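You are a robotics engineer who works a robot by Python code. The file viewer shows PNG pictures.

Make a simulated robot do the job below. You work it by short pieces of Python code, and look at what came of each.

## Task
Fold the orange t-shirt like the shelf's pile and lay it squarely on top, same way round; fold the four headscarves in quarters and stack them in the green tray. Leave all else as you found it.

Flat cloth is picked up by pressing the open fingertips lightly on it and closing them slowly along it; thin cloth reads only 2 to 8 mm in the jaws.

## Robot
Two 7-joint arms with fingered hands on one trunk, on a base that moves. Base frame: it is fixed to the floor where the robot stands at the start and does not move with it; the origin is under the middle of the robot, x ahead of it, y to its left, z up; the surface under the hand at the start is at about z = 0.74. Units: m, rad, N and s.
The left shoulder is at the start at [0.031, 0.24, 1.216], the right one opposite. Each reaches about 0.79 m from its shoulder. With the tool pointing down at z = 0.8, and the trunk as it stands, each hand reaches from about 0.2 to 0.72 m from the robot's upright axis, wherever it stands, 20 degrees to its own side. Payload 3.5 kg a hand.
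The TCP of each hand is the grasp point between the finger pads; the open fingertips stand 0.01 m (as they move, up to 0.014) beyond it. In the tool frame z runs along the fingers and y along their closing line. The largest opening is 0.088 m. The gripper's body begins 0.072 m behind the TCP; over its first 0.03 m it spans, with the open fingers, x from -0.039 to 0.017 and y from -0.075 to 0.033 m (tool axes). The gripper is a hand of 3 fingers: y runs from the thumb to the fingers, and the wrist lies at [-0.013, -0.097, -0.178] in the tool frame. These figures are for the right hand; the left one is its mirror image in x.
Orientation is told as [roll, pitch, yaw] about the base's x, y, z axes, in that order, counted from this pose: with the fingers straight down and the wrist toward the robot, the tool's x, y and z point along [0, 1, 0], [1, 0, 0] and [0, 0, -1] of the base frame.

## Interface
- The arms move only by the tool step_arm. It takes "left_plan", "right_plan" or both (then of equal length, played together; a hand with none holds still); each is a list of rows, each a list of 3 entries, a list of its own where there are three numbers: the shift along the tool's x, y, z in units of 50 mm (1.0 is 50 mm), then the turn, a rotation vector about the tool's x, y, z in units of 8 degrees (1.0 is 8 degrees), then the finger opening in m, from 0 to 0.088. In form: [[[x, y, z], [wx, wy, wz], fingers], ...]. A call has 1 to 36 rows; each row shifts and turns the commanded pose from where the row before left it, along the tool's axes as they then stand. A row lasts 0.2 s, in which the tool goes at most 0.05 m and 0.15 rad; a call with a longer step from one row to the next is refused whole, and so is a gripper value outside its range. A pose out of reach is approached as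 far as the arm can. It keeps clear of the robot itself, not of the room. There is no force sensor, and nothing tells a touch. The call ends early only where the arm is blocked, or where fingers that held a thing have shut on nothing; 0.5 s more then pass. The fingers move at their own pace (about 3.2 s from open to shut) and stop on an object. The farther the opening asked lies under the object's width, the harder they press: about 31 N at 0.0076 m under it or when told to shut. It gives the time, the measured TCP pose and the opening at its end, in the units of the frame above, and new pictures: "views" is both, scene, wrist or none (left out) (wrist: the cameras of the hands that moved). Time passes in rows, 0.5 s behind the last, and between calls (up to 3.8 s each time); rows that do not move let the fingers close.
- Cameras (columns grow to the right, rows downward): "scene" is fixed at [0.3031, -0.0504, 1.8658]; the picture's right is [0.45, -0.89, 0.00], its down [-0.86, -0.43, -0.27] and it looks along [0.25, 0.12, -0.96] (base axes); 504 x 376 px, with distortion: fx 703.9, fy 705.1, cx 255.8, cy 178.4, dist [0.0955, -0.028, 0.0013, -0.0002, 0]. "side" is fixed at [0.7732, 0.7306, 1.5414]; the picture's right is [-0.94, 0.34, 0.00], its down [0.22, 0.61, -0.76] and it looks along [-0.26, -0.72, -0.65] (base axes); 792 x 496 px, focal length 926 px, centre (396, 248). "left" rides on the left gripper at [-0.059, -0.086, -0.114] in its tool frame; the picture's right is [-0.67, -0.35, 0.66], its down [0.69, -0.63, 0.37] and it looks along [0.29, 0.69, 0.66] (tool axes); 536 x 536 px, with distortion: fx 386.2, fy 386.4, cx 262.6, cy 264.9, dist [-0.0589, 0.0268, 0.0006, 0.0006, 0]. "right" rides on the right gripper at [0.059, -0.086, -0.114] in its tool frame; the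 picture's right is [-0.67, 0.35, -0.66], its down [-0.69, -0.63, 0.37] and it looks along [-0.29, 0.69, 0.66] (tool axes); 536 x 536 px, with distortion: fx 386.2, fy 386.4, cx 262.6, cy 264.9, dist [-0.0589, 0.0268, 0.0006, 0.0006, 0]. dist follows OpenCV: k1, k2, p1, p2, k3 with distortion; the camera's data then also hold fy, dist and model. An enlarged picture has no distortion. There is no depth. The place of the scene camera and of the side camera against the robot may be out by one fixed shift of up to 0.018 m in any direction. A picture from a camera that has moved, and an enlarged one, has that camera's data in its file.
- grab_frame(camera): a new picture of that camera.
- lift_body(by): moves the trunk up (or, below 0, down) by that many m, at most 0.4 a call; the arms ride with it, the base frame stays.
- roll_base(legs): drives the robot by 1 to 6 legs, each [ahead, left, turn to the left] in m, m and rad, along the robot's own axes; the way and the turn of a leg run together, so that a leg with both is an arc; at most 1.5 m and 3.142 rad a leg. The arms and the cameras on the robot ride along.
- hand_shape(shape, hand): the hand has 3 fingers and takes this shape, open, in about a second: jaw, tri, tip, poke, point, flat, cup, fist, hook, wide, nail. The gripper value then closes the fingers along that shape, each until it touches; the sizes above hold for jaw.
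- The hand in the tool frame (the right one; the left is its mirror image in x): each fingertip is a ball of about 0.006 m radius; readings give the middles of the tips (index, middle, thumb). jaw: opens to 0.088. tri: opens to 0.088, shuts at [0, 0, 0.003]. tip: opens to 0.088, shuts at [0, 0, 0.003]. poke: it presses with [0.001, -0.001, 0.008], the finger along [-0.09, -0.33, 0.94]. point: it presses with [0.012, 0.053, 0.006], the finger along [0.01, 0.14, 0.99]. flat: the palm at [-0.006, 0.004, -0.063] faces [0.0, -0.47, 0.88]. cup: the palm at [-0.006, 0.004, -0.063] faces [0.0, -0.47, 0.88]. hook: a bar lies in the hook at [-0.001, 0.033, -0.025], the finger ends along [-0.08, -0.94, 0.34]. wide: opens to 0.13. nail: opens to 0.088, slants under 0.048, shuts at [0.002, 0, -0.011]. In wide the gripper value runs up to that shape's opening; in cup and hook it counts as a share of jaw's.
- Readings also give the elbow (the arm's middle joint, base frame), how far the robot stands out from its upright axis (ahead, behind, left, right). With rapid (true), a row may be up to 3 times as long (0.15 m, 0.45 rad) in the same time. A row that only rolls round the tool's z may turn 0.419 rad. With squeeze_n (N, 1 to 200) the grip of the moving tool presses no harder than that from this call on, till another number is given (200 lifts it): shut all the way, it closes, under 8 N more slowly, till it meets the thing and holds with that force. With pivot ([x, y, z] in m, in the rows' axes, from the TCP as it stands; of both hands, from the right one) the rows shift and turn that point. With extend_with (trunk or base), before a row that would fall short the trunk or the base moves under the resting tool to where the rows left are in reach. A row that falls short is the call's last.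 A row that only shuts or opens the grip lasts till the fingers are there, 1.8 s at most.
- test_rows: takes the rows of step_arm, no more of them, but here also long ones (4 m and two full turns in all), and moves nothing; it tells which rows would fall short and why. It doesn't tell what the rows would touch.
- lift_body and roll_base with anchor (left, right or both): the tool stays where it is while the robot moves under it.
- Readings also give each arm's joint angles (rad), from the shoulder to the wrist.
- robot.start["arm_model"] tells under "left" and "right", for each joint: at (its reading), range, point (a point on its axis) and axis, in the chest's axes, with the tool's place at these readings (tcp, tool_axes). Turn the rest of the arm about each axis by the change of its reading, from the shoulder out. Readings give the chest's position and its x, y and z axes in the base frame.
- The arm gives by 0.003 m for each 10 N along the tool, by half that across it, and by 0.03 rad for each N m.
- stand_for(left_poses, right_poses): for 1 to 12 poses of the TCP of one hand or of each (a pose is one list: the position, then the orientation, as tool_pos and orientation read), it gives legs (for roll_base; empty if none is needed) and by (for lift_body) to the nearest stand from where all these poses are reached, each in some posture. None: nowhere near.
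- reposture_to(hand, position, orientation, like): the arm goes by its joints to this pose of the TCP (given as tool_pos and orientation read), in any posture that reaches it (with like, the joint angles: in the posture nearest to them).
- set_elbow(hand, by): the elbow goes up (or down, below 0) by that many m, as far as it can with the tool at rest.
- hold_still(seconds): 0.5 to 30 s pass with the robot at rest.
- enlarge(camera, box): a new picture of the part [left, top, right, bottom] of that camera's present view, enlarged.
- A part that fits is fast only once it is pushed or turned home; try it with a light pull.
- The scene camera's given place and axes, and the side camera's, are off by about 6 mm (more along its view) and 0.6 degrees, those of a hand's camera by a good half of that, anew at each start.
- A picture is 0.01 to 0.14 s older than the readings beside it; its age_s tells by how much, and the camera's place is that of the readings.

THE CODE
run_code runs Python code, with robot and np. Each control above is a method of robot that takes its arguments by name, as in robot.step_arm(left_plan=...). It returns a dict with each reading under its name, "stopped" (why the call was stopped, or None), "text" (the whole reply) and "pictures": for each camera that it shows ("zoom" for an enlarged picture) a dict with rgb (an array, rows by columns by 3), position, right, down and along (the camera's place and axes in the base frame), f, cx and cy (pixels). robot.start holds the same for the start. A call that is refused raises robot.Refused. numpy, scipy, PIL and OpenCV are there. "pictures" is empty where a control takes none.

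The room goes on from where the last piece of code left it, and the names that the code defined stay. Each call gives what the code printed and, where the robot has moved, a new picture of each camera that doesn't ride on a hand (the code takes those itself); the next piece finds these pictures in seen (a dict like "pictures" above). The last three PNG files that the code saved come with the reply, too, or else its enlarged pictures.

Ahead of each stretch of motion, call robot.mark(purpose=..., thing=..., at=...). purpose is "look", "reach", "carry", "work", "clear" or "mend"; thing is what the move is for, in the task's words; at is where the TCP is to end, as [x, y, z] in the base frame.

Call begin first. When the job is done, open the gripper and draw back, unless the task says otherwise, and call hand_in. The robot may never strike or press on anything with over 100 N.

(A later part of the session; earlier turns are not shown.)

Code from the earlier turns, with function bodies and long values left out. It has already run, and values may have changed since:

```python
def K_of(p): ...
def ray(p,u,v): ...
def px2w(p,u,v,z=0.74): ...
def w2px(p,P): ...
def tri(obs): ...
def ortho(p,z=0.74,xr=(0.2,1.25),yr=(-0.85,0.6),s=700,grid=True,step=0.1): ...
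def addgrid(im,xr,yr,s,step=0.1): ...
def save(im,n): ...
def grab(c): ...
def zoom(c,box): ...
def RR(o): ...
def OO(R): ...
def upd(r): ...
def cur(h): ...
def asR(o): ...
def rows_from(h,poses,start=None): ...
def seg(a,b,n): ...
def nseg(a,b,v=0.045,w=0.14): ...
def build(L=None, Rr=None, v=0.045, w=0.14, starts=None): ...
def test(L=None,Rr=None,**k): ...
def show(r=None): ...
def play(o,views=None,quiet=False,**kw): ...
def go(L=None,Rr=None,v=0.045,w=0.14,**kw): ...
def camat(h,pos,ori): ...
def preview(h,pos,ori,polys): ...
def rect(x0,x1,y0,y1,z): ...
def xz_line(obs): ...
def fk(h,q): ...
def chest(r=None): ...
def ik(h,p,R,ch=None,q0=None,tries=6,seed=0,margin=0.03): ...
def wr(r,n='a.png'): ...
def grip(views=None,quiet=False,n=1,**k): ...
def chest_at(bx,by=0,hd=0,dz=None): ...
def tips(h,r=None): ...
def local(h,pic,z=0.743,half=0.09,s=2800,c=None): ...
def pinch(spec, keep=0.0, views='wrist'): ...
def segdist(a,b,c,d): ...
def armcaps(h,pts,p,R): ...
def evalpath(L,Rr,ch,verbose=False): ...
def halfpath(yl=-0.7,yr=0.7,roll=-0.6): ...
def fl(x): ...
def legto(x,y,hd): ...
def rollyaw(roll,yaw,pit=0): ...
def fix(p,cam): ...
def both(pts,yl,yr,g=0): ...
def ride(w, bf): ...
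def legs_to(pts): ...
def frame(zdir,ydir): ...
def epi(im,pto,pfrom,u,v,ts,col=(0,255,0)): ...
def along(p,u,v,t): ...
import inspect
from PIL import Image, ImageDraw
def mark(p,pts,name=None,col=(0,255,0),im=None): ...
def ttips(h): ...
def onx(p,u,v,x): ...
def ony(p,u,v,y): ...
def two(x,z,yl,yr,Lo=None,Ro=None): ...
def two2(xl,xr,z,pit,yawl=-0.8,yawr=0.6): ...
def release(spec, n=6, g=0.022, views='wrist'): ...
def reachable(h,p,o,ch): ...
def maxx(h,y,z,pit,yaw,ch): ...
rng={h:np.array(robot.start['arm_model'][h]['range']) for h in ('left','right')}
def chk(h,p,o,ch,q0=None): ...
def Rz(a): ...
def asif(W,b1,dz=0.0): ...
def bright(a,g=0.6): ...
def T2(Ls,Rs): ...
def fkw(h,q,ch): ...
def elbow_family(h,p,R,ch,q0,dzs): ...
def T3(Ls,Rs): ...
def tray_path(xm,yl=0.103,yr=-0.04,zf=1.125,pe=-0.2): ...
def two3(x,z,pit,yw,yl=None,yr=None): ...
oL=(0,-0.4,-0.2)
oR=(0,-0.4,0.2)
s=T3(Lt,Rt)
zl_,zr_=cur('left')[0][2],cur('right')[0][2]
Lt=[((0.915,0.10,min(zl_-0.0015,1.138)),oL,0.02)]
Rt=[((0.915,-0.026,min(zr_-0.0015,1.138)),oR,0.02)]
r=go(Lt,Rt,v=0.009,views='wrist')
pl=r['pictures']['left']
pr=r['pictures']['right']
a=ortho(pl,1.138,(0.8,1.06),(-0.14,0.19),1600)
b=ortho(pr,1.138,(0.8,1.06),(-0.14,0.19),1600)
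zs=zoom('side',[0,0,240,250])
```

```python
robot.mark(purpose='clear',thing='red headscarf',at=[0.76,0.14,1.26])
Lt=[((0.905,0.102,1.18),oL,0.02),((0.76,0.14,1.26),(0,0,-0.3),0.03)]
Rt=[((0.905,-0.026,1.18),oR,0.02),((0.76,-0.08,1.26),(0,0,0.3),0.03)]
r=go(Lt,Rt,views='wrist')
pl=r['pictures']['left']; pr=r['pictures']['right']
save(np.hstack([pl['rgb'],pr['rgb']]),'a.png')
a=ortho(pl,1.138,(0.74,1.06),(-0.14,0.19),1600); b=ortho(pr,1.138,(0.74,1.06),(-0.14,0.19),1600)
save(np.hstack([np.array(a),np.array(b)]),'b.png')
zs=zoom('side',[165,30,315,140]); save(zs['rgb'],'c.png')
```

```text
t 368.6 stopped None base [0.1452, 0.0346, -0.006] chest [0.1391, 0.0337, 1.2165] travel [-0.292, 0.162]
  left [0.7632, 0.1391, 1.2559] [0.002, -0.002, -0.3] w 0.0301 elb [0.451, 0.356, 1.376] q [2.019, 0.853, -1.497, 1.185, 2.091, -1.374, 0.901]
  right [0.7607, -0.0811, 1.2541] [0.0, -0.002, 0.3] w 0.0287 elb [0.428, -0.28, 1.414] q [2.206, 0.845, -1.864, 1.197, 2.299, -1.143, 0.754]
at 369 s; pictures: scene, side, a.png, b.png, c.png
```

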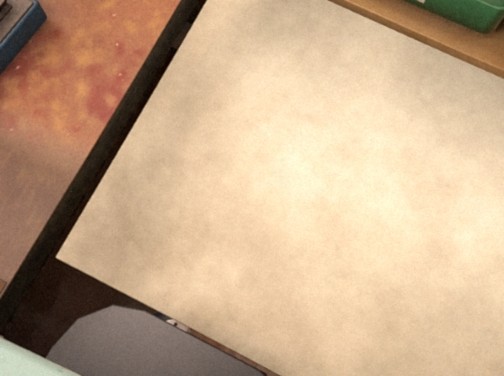

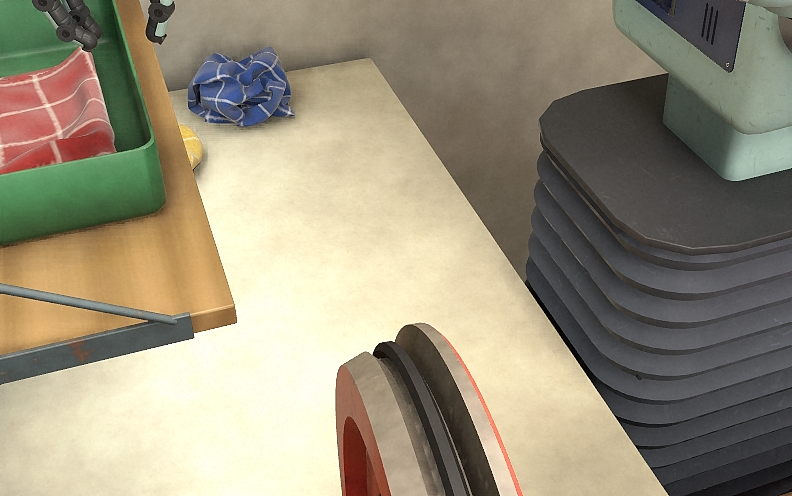

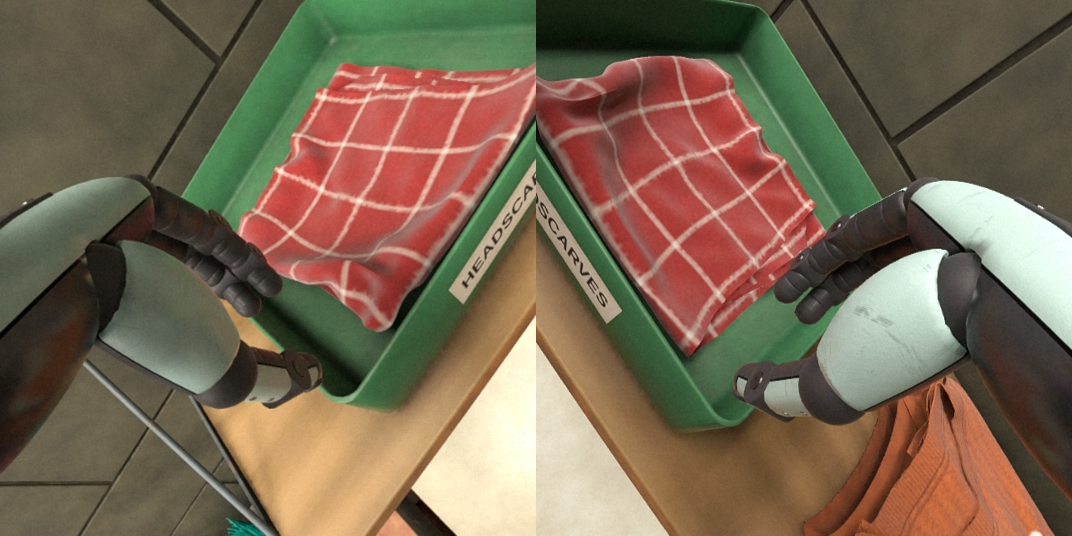

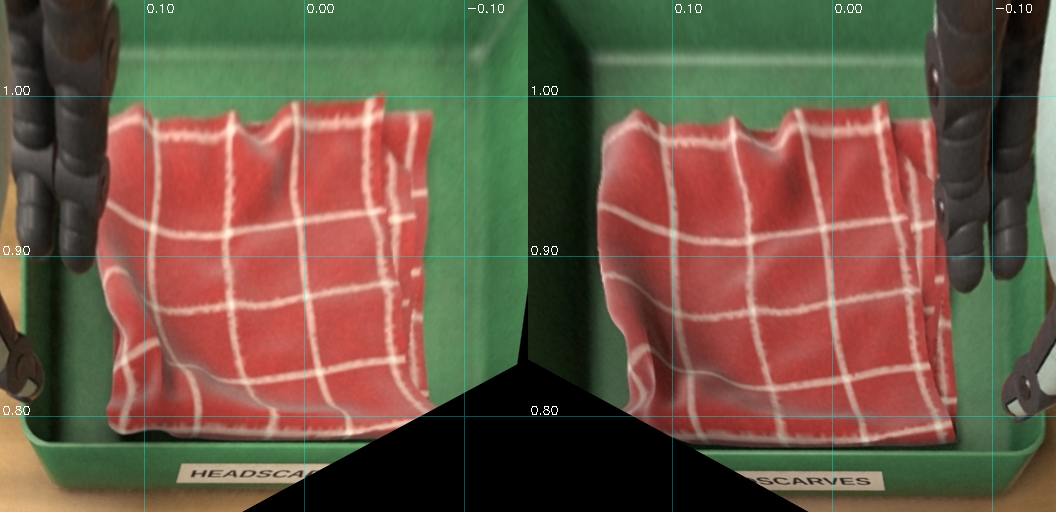

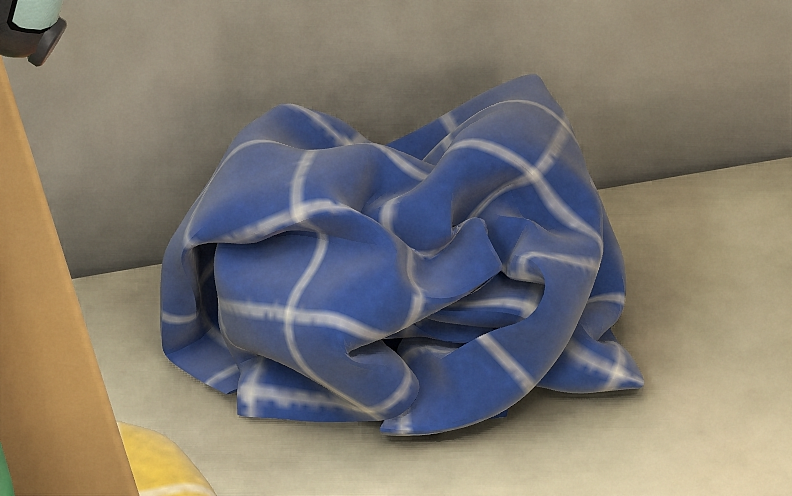

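```python
zsf=fix(zs,'side')
for n,(u,v) in {'tip1':(645,387),'cross1':(618,372),'e1a':(545,388),'e1b':(615,335),'tip2':(237,415),'cross2':(250,398),'e2':(380,420),'p3':(385,432)}.items():
    print(n,np.round(px2w(zsf,u,v,0.746),3))
b1=(-0.03,-0.03,-0.05)
ch=chest_at(*b1,0.0)
def best_posture(h,p,o,ch,q0=(0.4,0.6,-0.6,1.7,0.2,-0.8,0.9)):
    e,q,P=ik(h,np.array(p),asR(o),ch,q0=np.array(q0),tries=1); return e,np.round(q,2),np.round(P[3],2)
print(best_posture('right',(0.47,-0.50,0.84),(0,-0.1,-0.5),ch))
azl=-1.4
RwL=frame((np.cos(azl),np.sin(azl),0.25),(1,0,0))
print(best_posture('left',(0.44,0.12,0.99),RwL,ch,q0=(0.7,0.3,-0.7,1.45,0.55,0.2,1.8)), OO(RwL))
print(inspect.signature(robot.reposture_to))
```

```text
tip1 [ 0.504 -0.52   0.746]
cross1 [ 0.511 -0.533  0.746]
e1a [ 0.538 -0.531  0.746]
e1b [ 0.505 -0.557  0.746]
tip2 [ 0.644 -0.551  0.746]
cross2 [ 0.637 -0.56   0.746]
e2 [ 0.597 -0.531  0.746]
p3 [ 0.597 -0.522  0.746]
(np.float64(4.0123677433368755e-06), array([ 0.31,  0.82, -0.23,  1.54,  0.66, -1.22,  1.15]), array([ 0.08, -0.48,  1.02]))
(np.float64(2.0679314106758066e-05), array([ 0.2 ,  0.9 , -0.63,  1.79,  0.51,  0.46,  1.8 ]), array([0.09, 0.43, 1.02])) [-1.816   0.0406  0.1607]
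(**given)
at 369 s; pictures: none, as the robot has not moved
```

```python
robot.mark(purpose='reach',thing='corner of the blue headscarf',at=[0.505,-0.525,0.75])
r=robot.roll_base(legs=[legto(-0.03,-0.04,-0.1)]); upd(r); show()
ch=chest()
e,q,el=best_posture('right',(0.485,-0.505,0.83),(0,0,-0.85),ch); print(e,q,el)
r=robot.reposture_to(hand='right',position=[0.485,-0.505,0.83],orientation=[0,0,-0.85],like=[float(x) for x in q]); upd(r); show()
pr=grab('right'); save(pr['rgb'],'a.png')
zs=zoom('side',[165,30,365,170]); save(zs['rgb'],'c.png')
```

```text
t 370.8 stopped None base [-0.0409, -0.0393, -0.11] chest [-0.0446, -0.0387, 1.2165] travel [-0.292, 0.162]
  left [0.5874, 0.0005, 1.2566] [0.002, -0.002, -0.405] w 0.0301 elb [0.302, 0.249, 1.376] q [2.018, 0.852, -1.497, 1.183, 2.093, -1.374, 0.899]
  right [0.5622, -0.2183, 1.2552] [0.0, -0.003, 0.195] w 0.0287 elb [0.212, -0.38, 1.414] q [2.204, 0.843, -1.862, 1.192, 2.3, -1.147, 0.75]
6.041576497474015e-05 [ 0.55  0.51 -0.12  1.27  0.5  -1.52  1.34] [ 0.12 -0.43  1.  ]
t 374.1 stopped None base [-0.0407, -0.0393, -0.11] chest [-0.0427, -0.039, 1.2166] travel [-0.292, 0.162]
  left [0.5895, 0.0002, 1.2555] [0.0, 0.0, -0.405] w 0.0301 elb [0.302, 0.249, 1.376] q [2.018, 0.852, -1.499, 1.183, 2.094, -1.372, 0.899]
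  right [0.4853, -0.5053, 0.8307] [0.0, 0.003, -0.848] w 0.0287 elb [0.123, -0.422, 0.992] q [0.538, 0.49, -0.08, 1.29, 0.482, -1.536, 1.314]
at 374 s; pictures: scene, side, a.png, c.png
```

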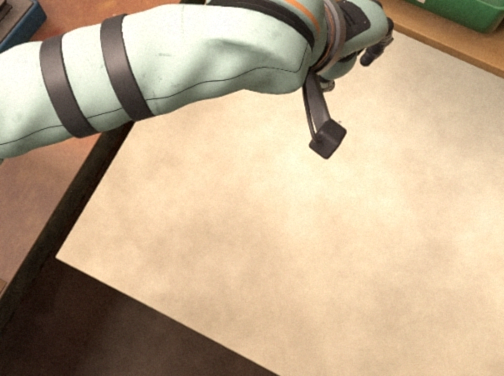

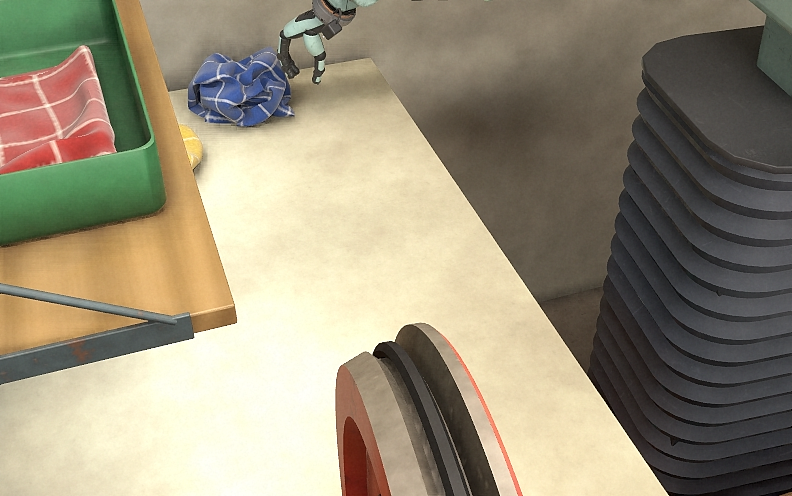

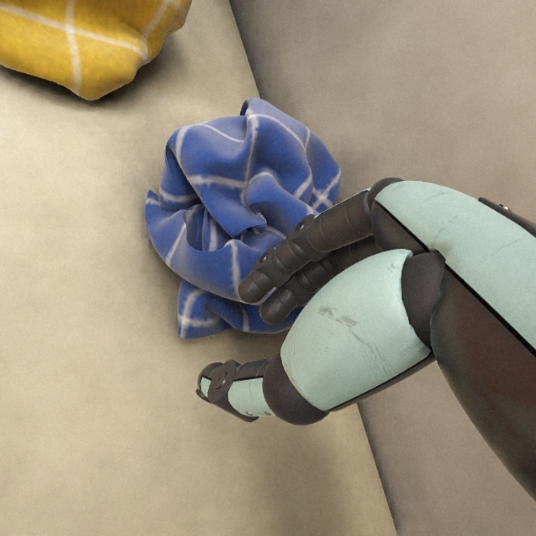

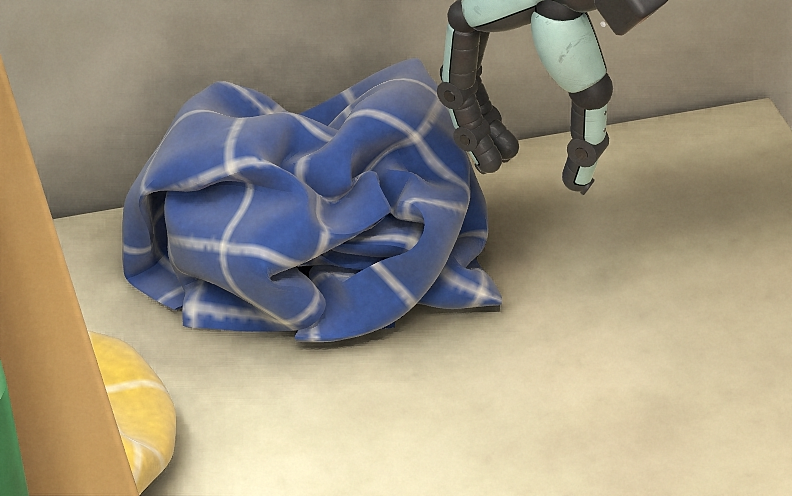

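```python
zr=zoom('right',[130,170,330,370]); save(zr['rgb'],'a.png')
zsf=fix(zs,'side')
print('tip',tri([(pr,181,337),(zsf,501,303)]),px2w(pr,181,337,0.746))
print('cross',tri([(pr,187,322),(zsf,483,291)]))
o=ortho(pr,0.747,(0.44,0.66),(-0.68,-0.46),2800); save(o,'b.png')
```

```text
tip (array([ 0.5029, -0.5323,  0.7392]), array([0.0006, 0.0006])) [ 0.5025 -0.5284  0.746 ]
cross (array([ 0.5103, -0.5344,  0.7459]), array([0.0007, 0.0007]))
at 374 s; pictures: a.png, b.png
```

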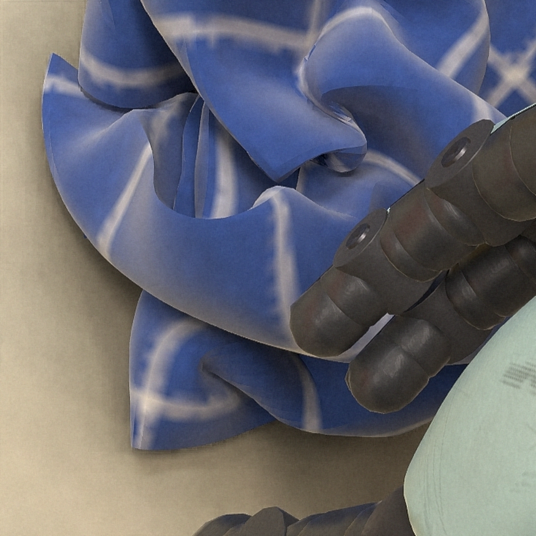

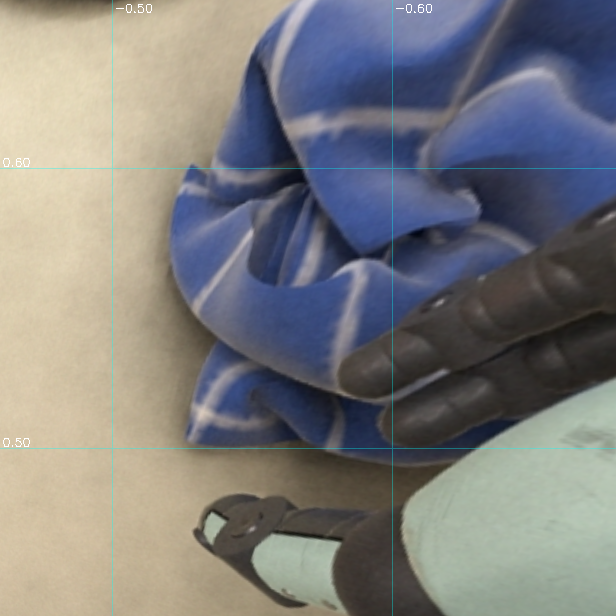

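```python
print('roll line1 low',tri([(zr,105,252),(zsf,414,304)]))
print('roll line1 top',tri([(zr,148,148),(zsf,378,262)]))
print('roll line2 top',tri([(zr,275,193),(zsf,403,208)]))
print('roll line2 out',tri([(zr,291,325),(zsf,464,208)]))
print('roll tip',tri([(zr,53,55),(zsf,296,338)]))
print('hump',tri([(zr,200,325),(zsf,447,265)]))
print('top flap tip',tri([(zr,280,183),(zsf,388,210)]))
print(pr['position'])
zr2=zoom('right',[120,70,380,330]); save(zr2['rgb'],'a.png')
```

```text
roll line1 low (array([ 0.5449, -0.5253,  0.7527]), array([0.0017, 0.0017]))
roll line1 top (array([ 0.5588, -0.5247,  0.7779]), array([0.0018, 0.0018]))
roll line2 top (array([ 0.5421, -0.5426,  0.7925]), array([0.0023, 0.0023]))
roll line2 out (array([ 0.5146, -0.5434,  0.7861]), array([0.0021, 0.0021]))
roll tip (array([ 0.5989, -0.5269,  0.7462]), array([0.0021, 0.0021]))
hump (array([ 0.5245, -0.5421,  0.7587]), array([0.0013, 0.0013]))
top flap tip (array([ 0.5472, -0.5498,  0.788 ]), array([0.0017, 0.0017]))
[ 0.4736 -0.4021  0.9445]
at 374 s; pictures: a.png
```

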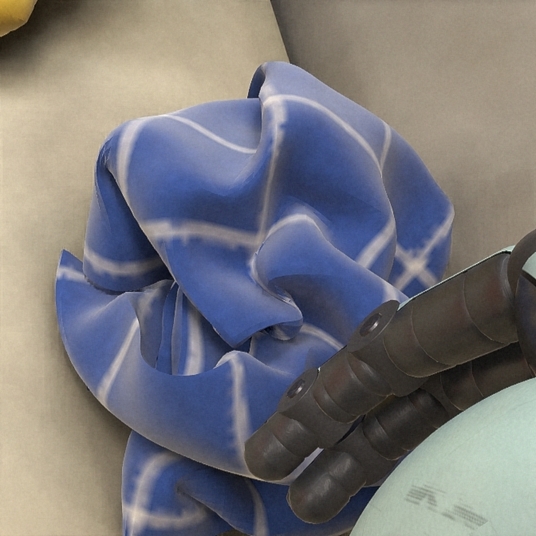

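```python
robot.mark(purpose='reach',thing='blue headscarf',at=[0.541,-0.532,0.768])
o=(0,0,-0.85)
Rs=[((0.54,-0.531,0.815),o,0.042)]
print(T3(None,Rs+[((0.541,-0.532,0.768),o,0.042)]))
r=go(None,Rs,v=0.03)
r=pinch({'right':((0.541,-0.532,0.768),o,0.042)},keep=0.0)
print(ttips('right'))
zs=zoom('side',[165,30,365,170]); save(zs['rgb'],'c.png'); save(r['pictures']['right']['rgb'],'a.png')
```

```text
every row is in reach
t 375.2 stopped None base [-0.0407, -0.0393, -0.11] chest [-0.0425, -0.039, 1.2165] travel [-0.292, 0.162]
  left [0.5892, 0.0003, 1.2557] [0.0, 0.0, -0.405] w 0.0301 elb [0.301, 0.25, 1.377] q [2.019, 0.853, -1.499, 1.187, 2.093, -1.372, 0.901]
  right [0.5403, -0.5306, 0.8152] [-0.002, -0.002, -0.85] w 0.0398 elb [0.184, -0.412, 1.038] q [0.782, 0.496, -0.155, 0.806, 0.41, -1.227, 1.201]
t 381.6 stopped None base [-0.0407, -0.0393, -0.11] chest [-0.0422, -0.0389, 1.2165] travel [-0.292, 0.162]
  left [0.5895, 0.0003, 1.2554] [0.0, 0.0, -0.405] w 0.0301 elb [0.301, 0.25, 1.377] q [2.019, 0.853, -1.499, 1.185, 2.094, -1.372, 0.899]
  right [0.5403, -0.5329, 0.7672] [-0.004, -0.002, -0.85] w 0.0 elb [0.205, -0.395, 1.051] q [0.866, 0.454, -0.225, 0.489, 0.323, -0.948, 1.157]
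[[ 0.0058  0.0033  0.0039]
 [-0.0086  0.0027  0.0028]
 [-0.0002 -0.0063  0.0028]]
at 382 s; pictures: scene, side, c.png, a.png
```

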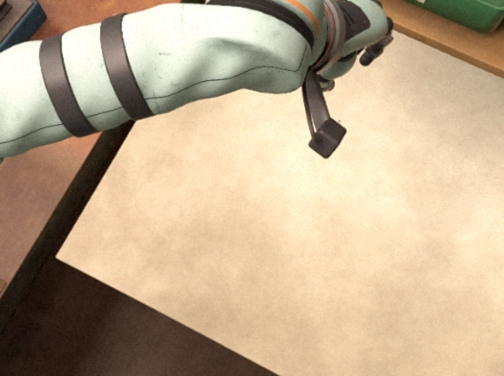

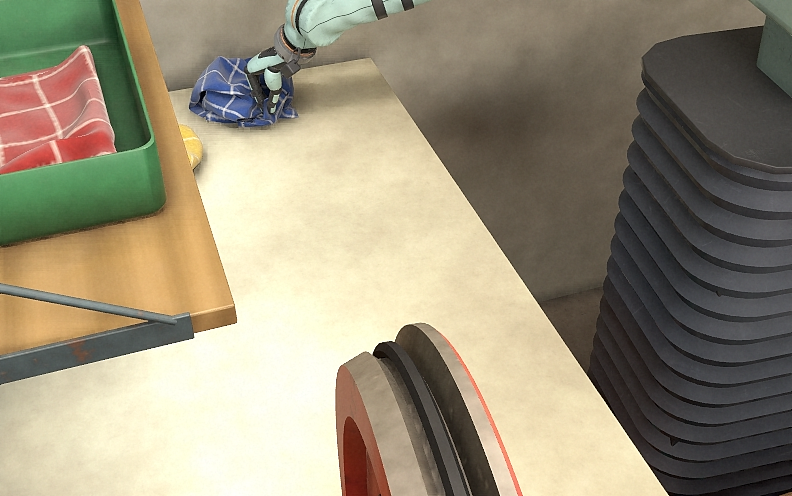

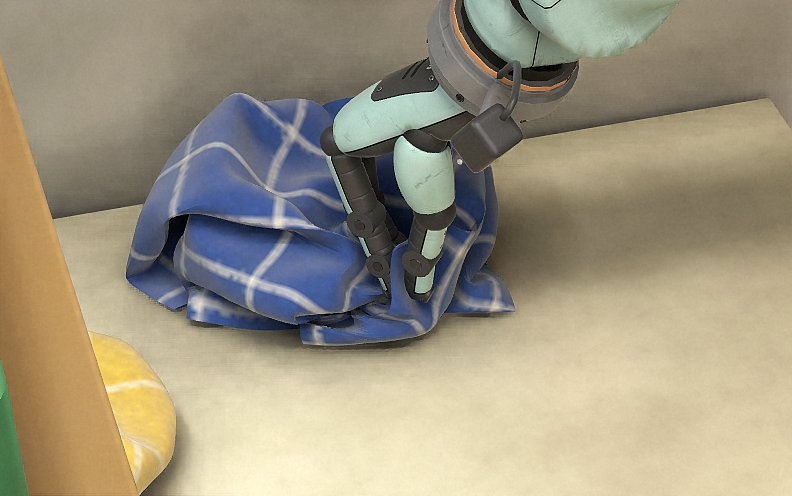

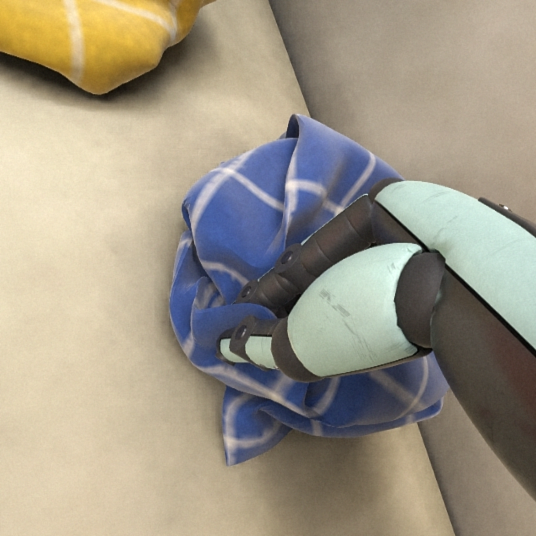

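```python
robot.mark(purpose='carry',thing='blue headscarf, to the middle of the table',at=[0.47,-0.19,1.24])
Rs=[((0.53,-0.50,0.90),(0,-0.15,-0.7),0.0),((0.50,-0.36,1.12),(0,-0.5,-0.1),0.0),((0.47,-0.19,1.24),(0,-0.75,0.45),0.0)]
s=T3(None,Rs); print(s)
if 'every' in s:
    r=go(None,Rs,v=0.04,views='wrist')
    print(ttips('right'))
    save(r['pictures']['right']['rgb'],'a.png')
```

```text
every row is in reach
t 386.1 stopped None base [-0.0407, -0.0393, -0.11] chest [-0.0425, -0.0385, 1.2166] travel [-0.292, 0.162]
  left [0.5897, 0.0007, 1.2553] [0.0, 0.0, -0.403] w 0.0301 elb [0.302, 0.249, 1.376] q [2.018, 0.852, -1.499, 1.183, 2.094, -1.372, 0.899]
  right [0.4691, -0.1917, 1.241] [0.007, -0.754, 0.442] w 0.0 elb [0.204, -0.426, 1.074] q [0.897, 0.569, -0.148, 2.169, 1.105, -1.524, 0.841]
[[ 0.005   0.0027  0.0037]
 [-0.0086  0.0027  0.0028]
 [-0.0002 -0.0063  0.0028]]
at 387 s; pictures: scene, side, a.png
```

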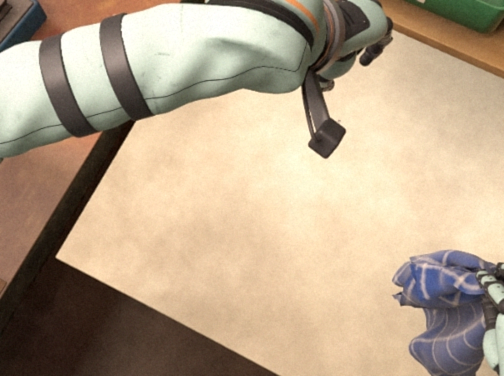

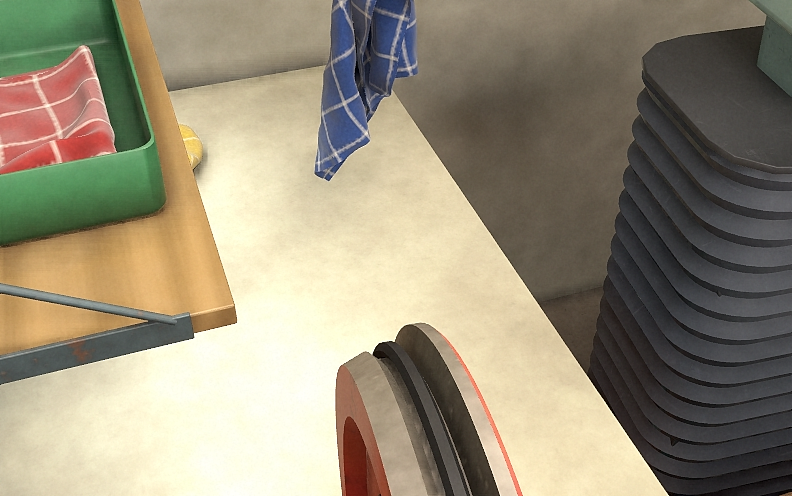

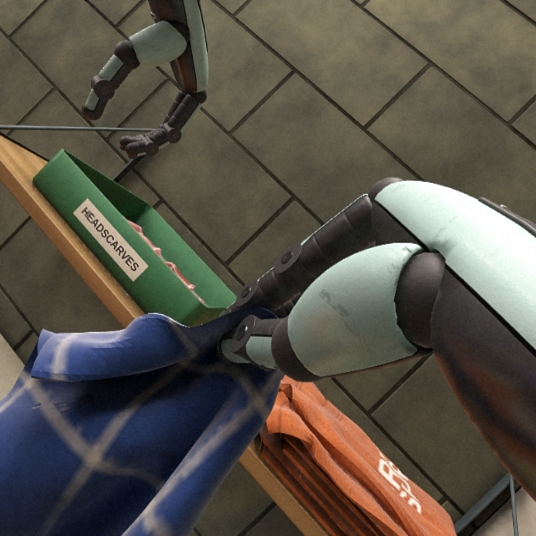

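```python
zs=zoom('side',[270,0,470,200]); zc=zoom('scene',[370,220,504,376]); zr=zoom('right',[0,270,300,536])
save(zs['rgb'],'a.png'); save(zc['rgb'],'b.png'); save(bright(zr['rgb'],0.8),'c.png')
```

```text
at 389 s; pictures: a.png, b.png, c.png
```

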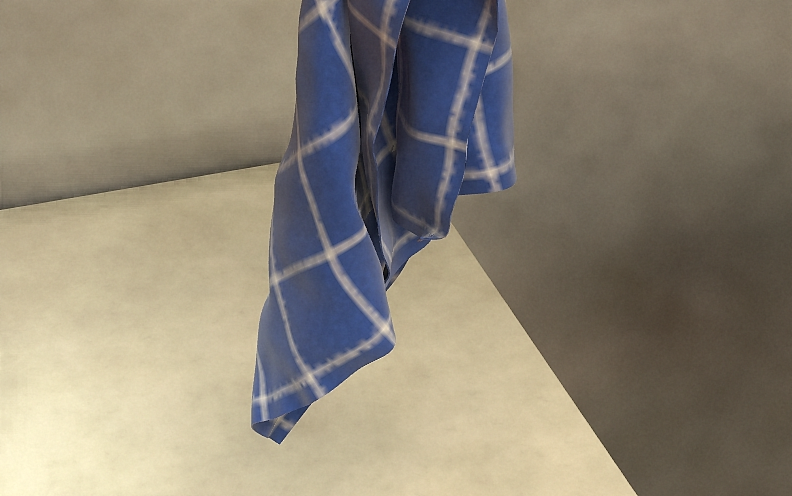

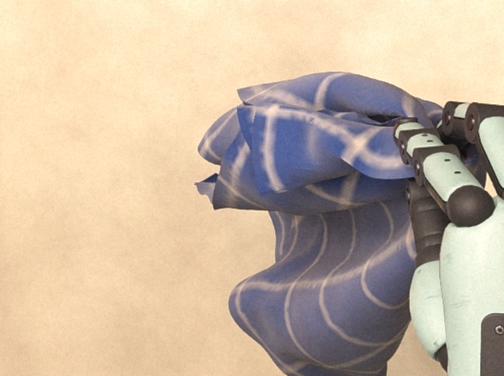

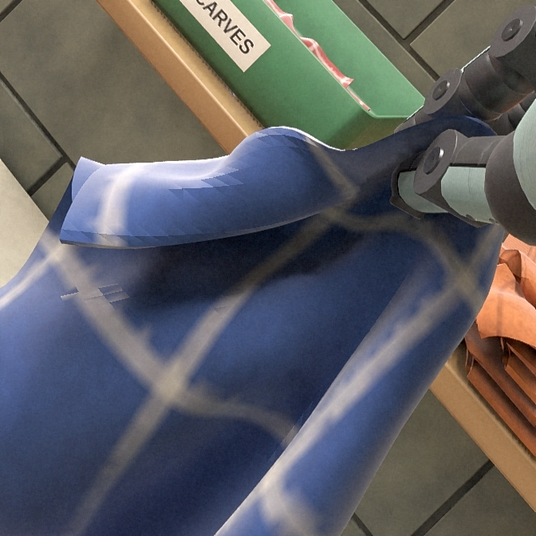

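```python
zr=zoom('right',[10,290,200,420]); zc=zoom('scene',[400,240,490,305]); pl=grab('left')
save(bright(zr['rgb'],0.8),'a.png'); save(zc['rgb'],'b.png'); save(pl['rgb'],'c.png')
```

```text
at 389 s; pictures: a.png, b.png, c.png
```

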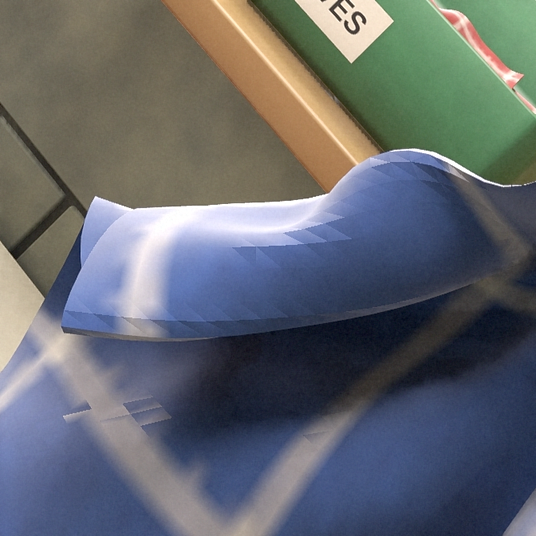

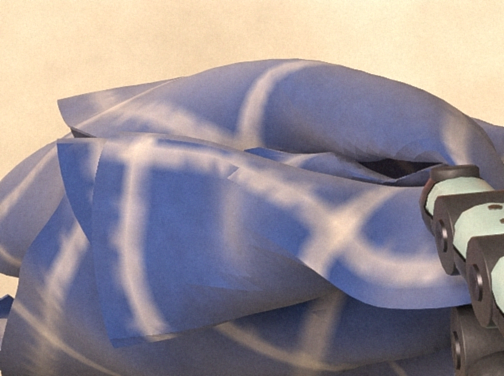

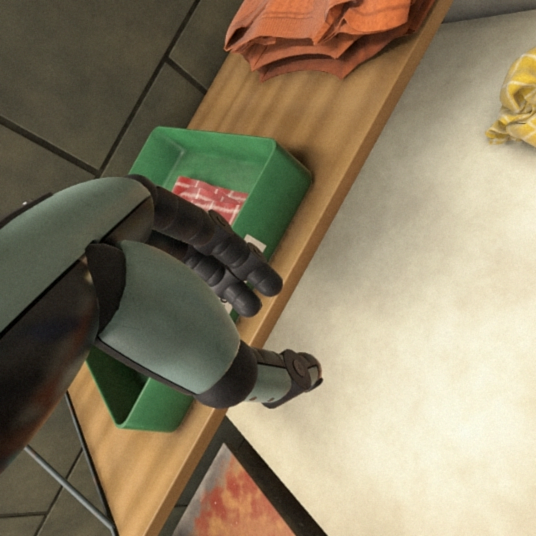

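```python
zs=zoom('side',[290,30,440,190]); zc=zoom('scene',[370,230,504,376])
zsf=fix(zs,'side'); zcf=fix(zc,'scene')
save(zs['rgb'],'a.png')
zs0=fix(zoom('side',[270,0,470,200]),'side')
im=Image.fromarray(zc['rgb']).resize((1008,752)); d=ImageDraw.Draw(im)
for (u,v),col in [((280,443),(0,255,0)),((513,187),(255,0,0)),((448,235),(255,255,0)),((252,425),(0,255,255)),((395,345),(255,0,255))]:
    for t in np.arange(0.95,1.25,0.01):
        P=along(zs0,u,v,t); uv=w2px(zcf,np.array([P]))[0]*2+[30,5]
        d.ellipse([uv[0]-2,uv[1]-2,uv[0]+2,uv[1]+2],fill=col)
        if abs(t*20-round(t*20))<0.01: d.text((uv[0]+3,uv[1]),'%.2f'%t,fill=col); print((u,v),round(t,2),np.round(P,3),end=' ; ')
    print()
im.save('b.png')
```

```text
(280, 443) 0.95 [ 0.591 -0.022  0.984] ; (280, 443) 1.0 [ 0.581 -0.061  0.955] ; (280, 443) 1.05 [ 0.571 -0.101  0.926] ; (280, 443) 1.1 [ 0.561 -0.14   0.896] ; (280, 443) 1.15 [ 0.551 -0.179  0.867] ; (280, 443) 1.2 [ 0.541 -0.218  0.838] ; (280, 443) 1.25 [ 0.531 -0.258  0.808] ; 
(513, 187) 0.95 [ 0.482 -0.045  1.07 ] ; (513, 187) 1.0 [ 0.466 -0.085  1.045] ; (513, 187) 1.05 [ 0.45  -0.126  1.02 ] ; (513, 187) 1.1 [ 0.434 -0.166  0.996] ; (513, 187) 1.15 [ 0.419 -0.207  0.971] ; (513, 187) 1.2 [ 0.403 -0.247  0.946] ; (513, 187) 1.25 [ 0.387 -0.288  0.921] ; 
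(448, 235) 0.95 [ 0.51  -0.045  1.053] ; (448, 235) 1.0 [ 0.495 -0.085  1.028] ; (448, 235) 1.05 [ 0.481 -0.126  1.002] ; (448, 235) 1.1 [ 0.467 -0.166  0.976] ; (448, 235) 1.15 [ 0.453 -0.207  0.951] ; (448, 235) 1.2 [ 0.438 -0.247  0.925] ; (448, 235) 1.25 [ 0.424 -0.288  0.899] ; 
(252, 425) 0.95 [ 0.601 -0.029  0.991] ; (252, 425) 1.0 [ 0.591 -0.069  0.962] ; (252, 425) 1.05 [ 0.582 -0.109  0.933] ; (252, 425) 1.1 [ 0.572 -0.148  0.904] ; (252, 425) 1.15 [ 0.563 -0.188  0.875] ; (252, 425) 1.2 [ 0.553 -0.227  0.846] ; (252, 425) 1.25 [ 0.544 -0.267  0.817] ; 
(395, 345) 0.95 [ 0.538 -0.03   1.016] ; (395, 345) 1.0 [ 0.526 -0.069  0.988] ; (395, 345) 1.05 [ 0.513 -0.109  0.96 ] ; (395, 345) 1.1 [ 0.5   -0.149  0.933] ; (395, 345) 1.15 [ 0.487 -0.188  0.905] ; (395, 345) 1.2 [ 0.475 -0.228  0.878] ; (395, 345) 1.25 [ 0.462 -0.267  0.85 ] ;
at 389 s; pictures: a.png, b.png
```

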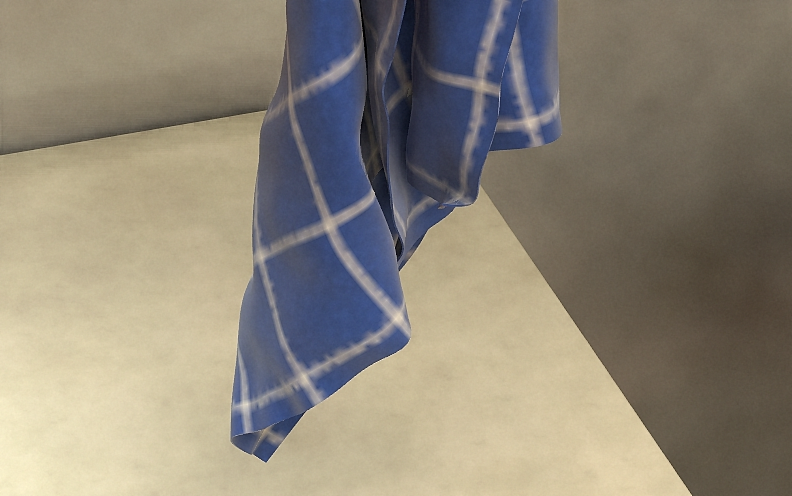

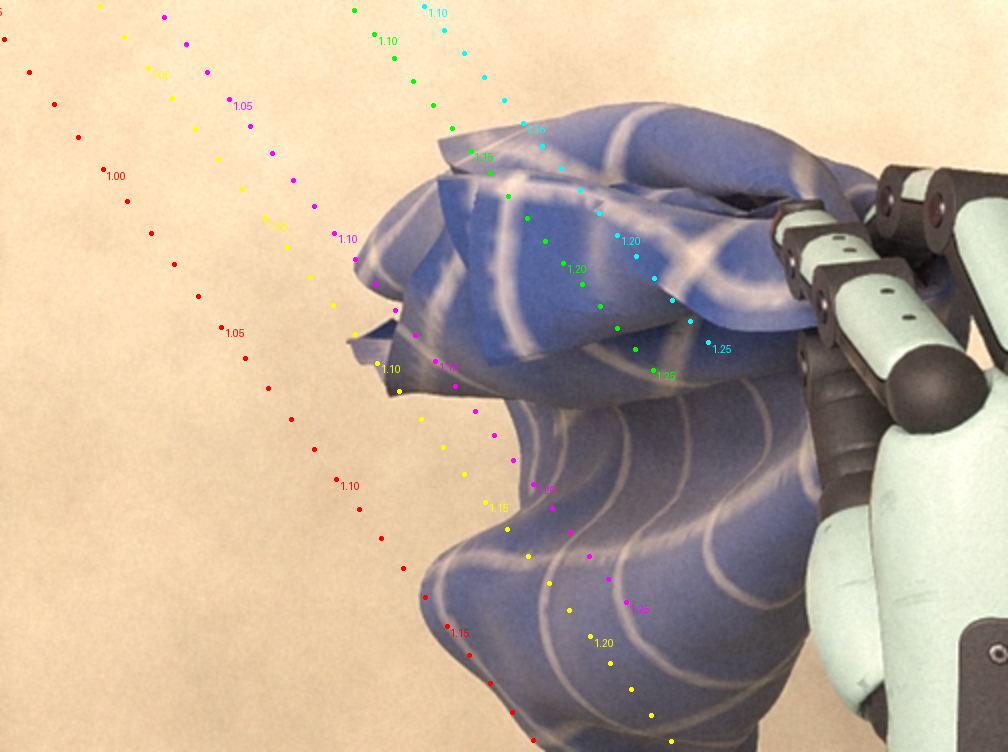

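```python
def HS(h,az,el):
    z=np.array([np.cos(el)*np.cos(az),np.cos(el)*np.sin(az),np.sin(el)])
    y=np.array([-np.sin(az),np.cos(az),0.0])*(1 if h=='left' else -1)
    return frame(z,y)
def posts(h,p,R,ch,q0s=None):
    out=[]
    for q0 in q0s or [(0.6,0.3,-0.6,1.5,0.5,-0.4,1.8),(0.5,0.7,-0.7,2.0,0.8,-1.0,2.0),(0.8,0.4,-1.0,1.7,1.5,-0.8,1.2)]:
        e,q,P=ik(h,np.array(p),asR(R),ch,q0=np.array(q0),tries=1)
        m=np.min(np.minimum(q-rng[h][:,0],rng[h][:,1]-q))
        out.append((round(float(e),4),np.round(q,2),round(float(m),2),np.round(P[3],2),np.round(P[5],2)))
    return out
for p,az,el in [((0.485,-0.16,1.0),-0.6,0.4),((0.485,-0.16,1.0),-0.8,0.4),((0.54,-0.05,1.0),-0.8,0.45),((0.54,-0.05,1.0),-0.6,0.45)]:
    print(p,az,el)
    for x in posts('left',p,HS('left',az,el),chest()): print('   ',*x)
```

```text
(0.485, -0.16, 1.0) -0.6 0.4
    0.0003 [ 0.37 -0.37 -0.48  1.12  0.68  1.09  0.24] 0.03 [0.1  0.06 0.96] [ 0.3  -0.15  0.92]
    0.1779 [ 0.07 -0.21 -0.5   1.53 -1.36 -0.63  2.97] 0.03 [0.01 0.08 0.94] [ 0.27 -0.04  0.9 ]
    0.0002 [ 0.37 -0.37 -0.48  1.12  0.68  1.09  0.24] 0.03 [0.1  0.06 0.96] [ 0.3  -0.15  0.92]
(0.485, -0.16, 1.0) -0.8 0.4
    0.0 [ 0.28 -0.36 -0.4   1.25  0.58  0.72  0.53] 0.04 [0.08 0.07 0.95] [ 0.3  -0.11  0.92]
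    0.0 [ 0.28 -0.36 -0.4   1.25  0.59  0.73  0.53] 0.05 [0.08 0.07 0.95] [ 0.3  -0.11  0.92]
    0.0 [ 0.28 -0.35 -0.41  1.25  0.6   0.73  0.52] 0.05 [0.09 0.07 0.95] [ 0.3  -0.11  0.92]
(0.54, -0.05, 1.0) -0.8 0.45
    0.0002 [ 0.28 -0.37  0.03  1.35 -0.13  0.47  1.36] 0.03 [0.09 0.07 0.94] [ 0.36 -0.01  0.91]
    0.0001 [ 0.28 -0.37  0.03  1.35 -0.12  0.47  1.35] 0.03 [0.09 0.07 0.94] [ 0.36 -0.01  0.91]
    0.0 [ 0.29 -0.24 -0.14  1.35  0.34  0.51  1.01] 0.16 [0.1  0.11 0.94] [ 0.36 -0.01  0.91]
(0.54, -0.05, 1.0) -0.6 0.45
    0.0001 [ 0.31 -0.37 -0.07  1.27  0.33  0.7   0.75] 0.03 [0.1  0.07 0.95] [ 0.36 -0.04  0.91]
    0.0 [ 0.32 -0.34 -0.11  1.27  0.41  0.72  0.69] 0.06 [0.1  0.08 0.95] [ 0.36 -0.04  0.91]
    0.0002 [ 0.31 -0.37 -0.07  1.27  0.33  0.7   0.75] 0.03 [0.1  0.07 0.95] [ 0.36 -0.04  0.91]
at 389 s; pictures: none, as the robot has not moved
```

```python
Rw=HS('left',-0.8,0.4); pw=np.array([0.42,0.11,0.95])
res=posts('left',pw,Rw,chest(),[(0.25,0.3,-0.3,1.8,0.2,0.3,1.4),(0.3,0.4,-0.3,1.8,-0.8,-0.4,2.2)])
for x in res: print(*x)
robot.mark(purpose='reach',thing='corner of the blue headscarf',at=[0.52,0.0,1.02])
r=robot.reposture_to(hand='left',position=pw.tolist(),orientation=[float(x) for x in OO(Rw)],like=[float(x) for x in res[0][1]]); upd(r); show()
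Rs=[((0.50,-0.03,1.27),(0,-0.75,-0.1),0.0)]
s=T3(None,Rs); print(s)
if 'every' in s:
    robot.mark(purpose='carry',thing='blue headscarf, to the left hand',at=[0.50,-0.03,1.27])
    r=go(None,Rs,v=0.025,w=0.08)
```

```text
0.0001 [-0.21  0.09 -0.18  1.79  0.25  0.48  1.36] 0.49 [-0.03  0.22  0.92] [0.24 0.16 0.87]
0.0 [-0.2  -0.37  0.22  1.79 -1.1   0.65  2.34] 0.03 [-0.03  0.1   0.93] [0.24 0.16 0.87]
Traceback (most recent call last):
  File "code175", line 5, in <module>
    r=robot.reposture_to(hand='left',position=pw.tolist(),orientation=[float(x) for x in OO(Rw)],like=[float(x) for x in res[0][1]]); upd(r); show()
Refused: it found no way there; nothing moved
at 389 s; pictures: scene, side
```

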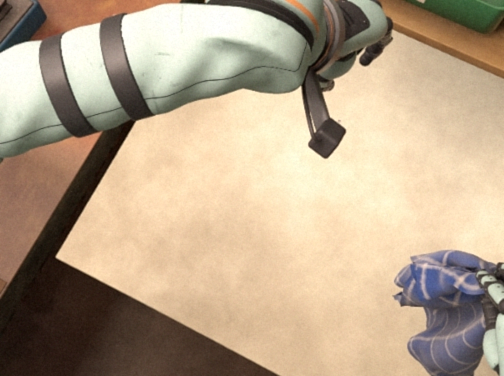

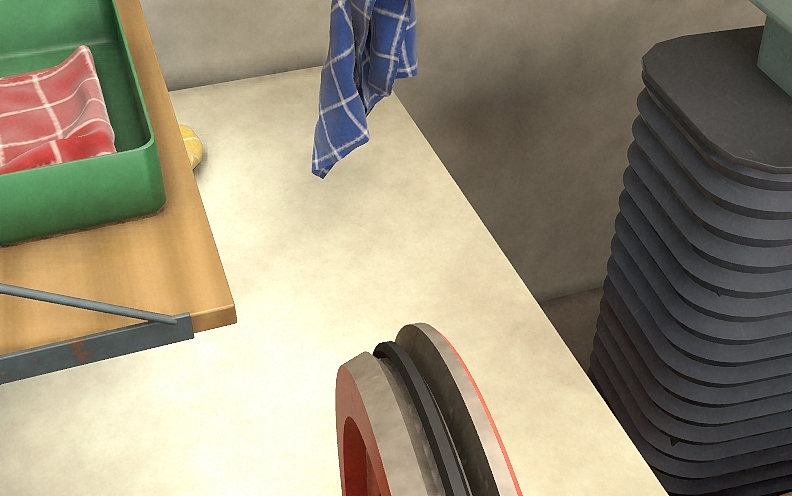

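```python
pl=grab('left'); zs=zoom('side',[290,40,520,280]); zc=zoom('scene',[220,130,420,300])
save(bright(pl['rgb'],0.8),'a.png'); save(zs['rgb'],'b.png'); save(zc['rgb'],'c.png')
```

```text
at 389 s; pictures: a.png, b.png, c.png
```

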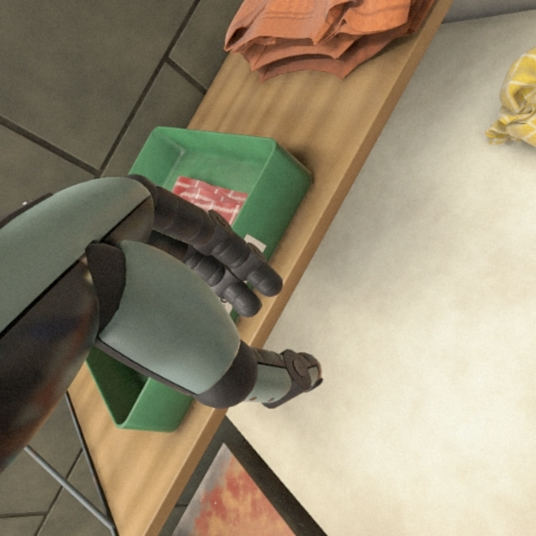

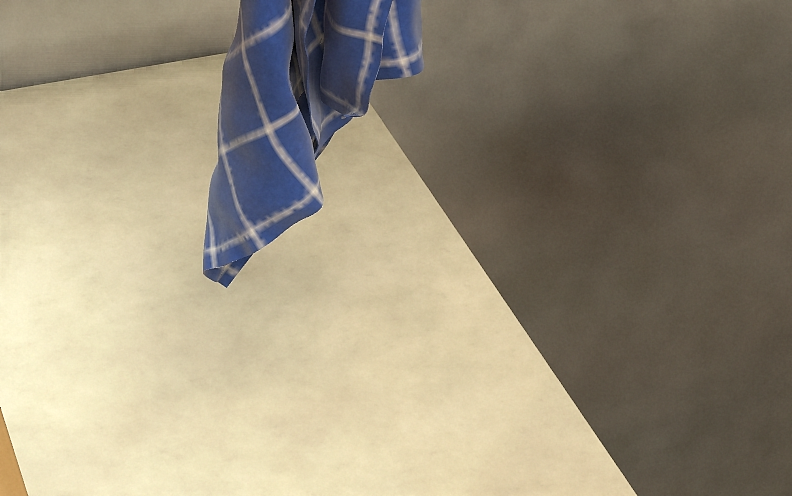

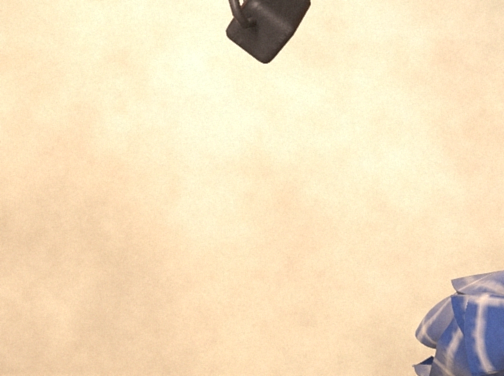

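```python
Rw=HS('left',-0.85,0.35); pw=np.array([0.44,0.10,0.965])
Rmid=frame((0.6,-0.55,-0.58),(0.75,0.65,0.15))
Ls=[((0.50,0.15,1.10),Rmid,0.05),(pw,Rw,0.055)]
pr_,Rr_,_=cur('right')
Rs=[((0.48,-0.15,1.25),(0,-0.75,0.3),0.0),((0.50,-0.03,1.27),(0,-0.75,-0.1),0.0)]
print(T3(Ls,Rs)); evalpath(Ls,Rs,chest(),True)
Lc=[((0.53,0.0,1.02),Rw,0.05),((0.47,0.08,1.15),(0,-1.2,-1.0),0),((0.46,0.06,1.38),(0,-1.1,-1.6),0),((0.41,0.16,1.15),(0,-1.0,-0.8),0)]
print(T3(Ls+Lc,None))
```

```text
every row is in reach
(np.float64(0.0), np.float64(0.0), np.float64(0.226)) [0.2  0.45 1.22] [ 0.24 -0.38  1.09] [ 0.93  1.43 -0.97  2.34  0.63 -1.38  2.97] [ 1.02  0.45 -0.3   2.14  0.89 -1.71  1.08]
(np.float64(0.0), np.float64(0.0), np.float64(0.286)) [-0.02  0.11  0.93] [ 0.27 -0.23  1.14] [-0.16 -0.31  0.18  1.83 -1.23  0.54  2.54] [ 1.34  0.02 -0.57  1.75  0.48 -2.17  1.55]
every row is in reach
at 389 s; pictures: scene, side
```

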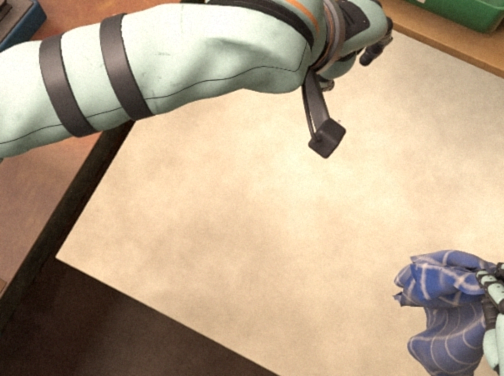

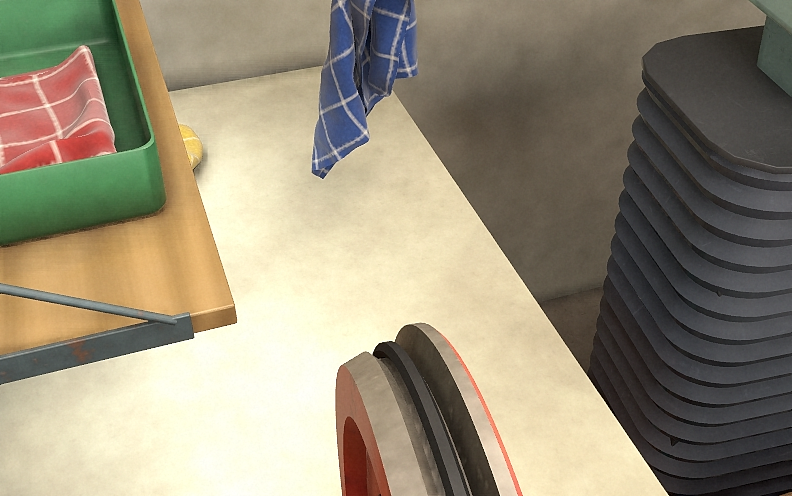

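```python
robot.mark(purpose='reach',thing='corner of the blue headscarf',at=[0.52,0.0,1.02])
r=go(Ls,Rs,v=0.04,w=0.14)
```

```text
t 395.1 stopped None base [-0.0407, -0.0393, -0.11] chest [-0.0438, -0.0371, 1.2164] travel [-0.292, 0.162]
  left [0.4411, 0.1006, 0.9641] [-1.922, -0.002, 0.719] w 0.0554 elb [-0.02, 0.221, 0.916] q [-0.159, 0.077, -0.143, 1.824, 0.143, 0.305, 1.532]
  right [0.5, -0.0293, 1.2703] [-0.009, -0.752, -0.092] w 0.0 elb [0.283, -0.255, 1.167] q [1.417, 0.14, -0.674, 1.752, 0.654, -2.22, 1.721]
at 395 s; pictures: scene, side
```

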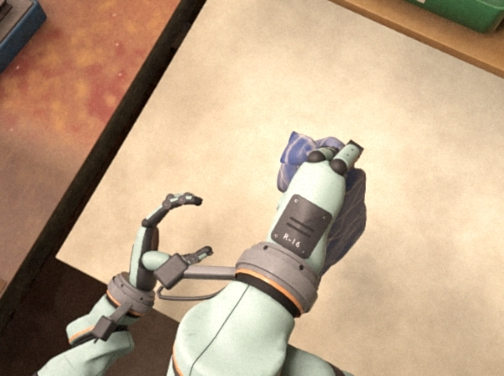

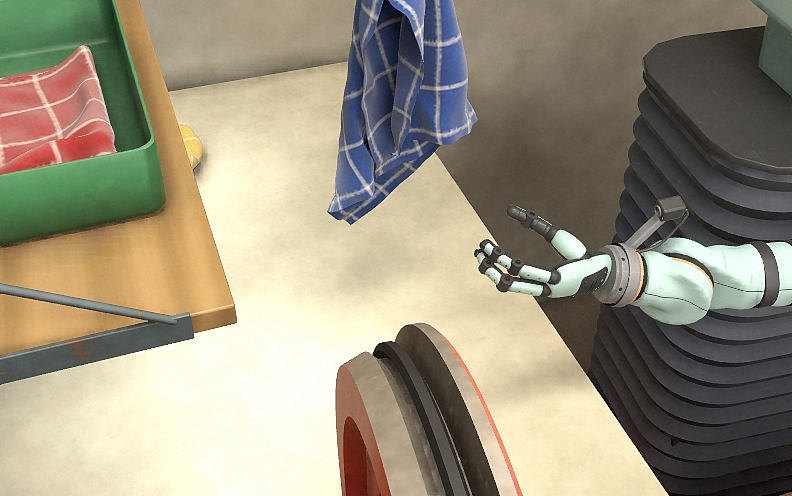

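```python
pl=grab('left'); zs=zoom('side',[290,40,520,280]); zc=zoom('scene',[220,130,420,300])
save(bright(pl['rgb'],0.8),'a.png'); save(zs['rgb'],'b.png'); save(zc['rgb'],'c.png')
```

```text
at 398 s; pictures: a.png, b.png, c.png
```

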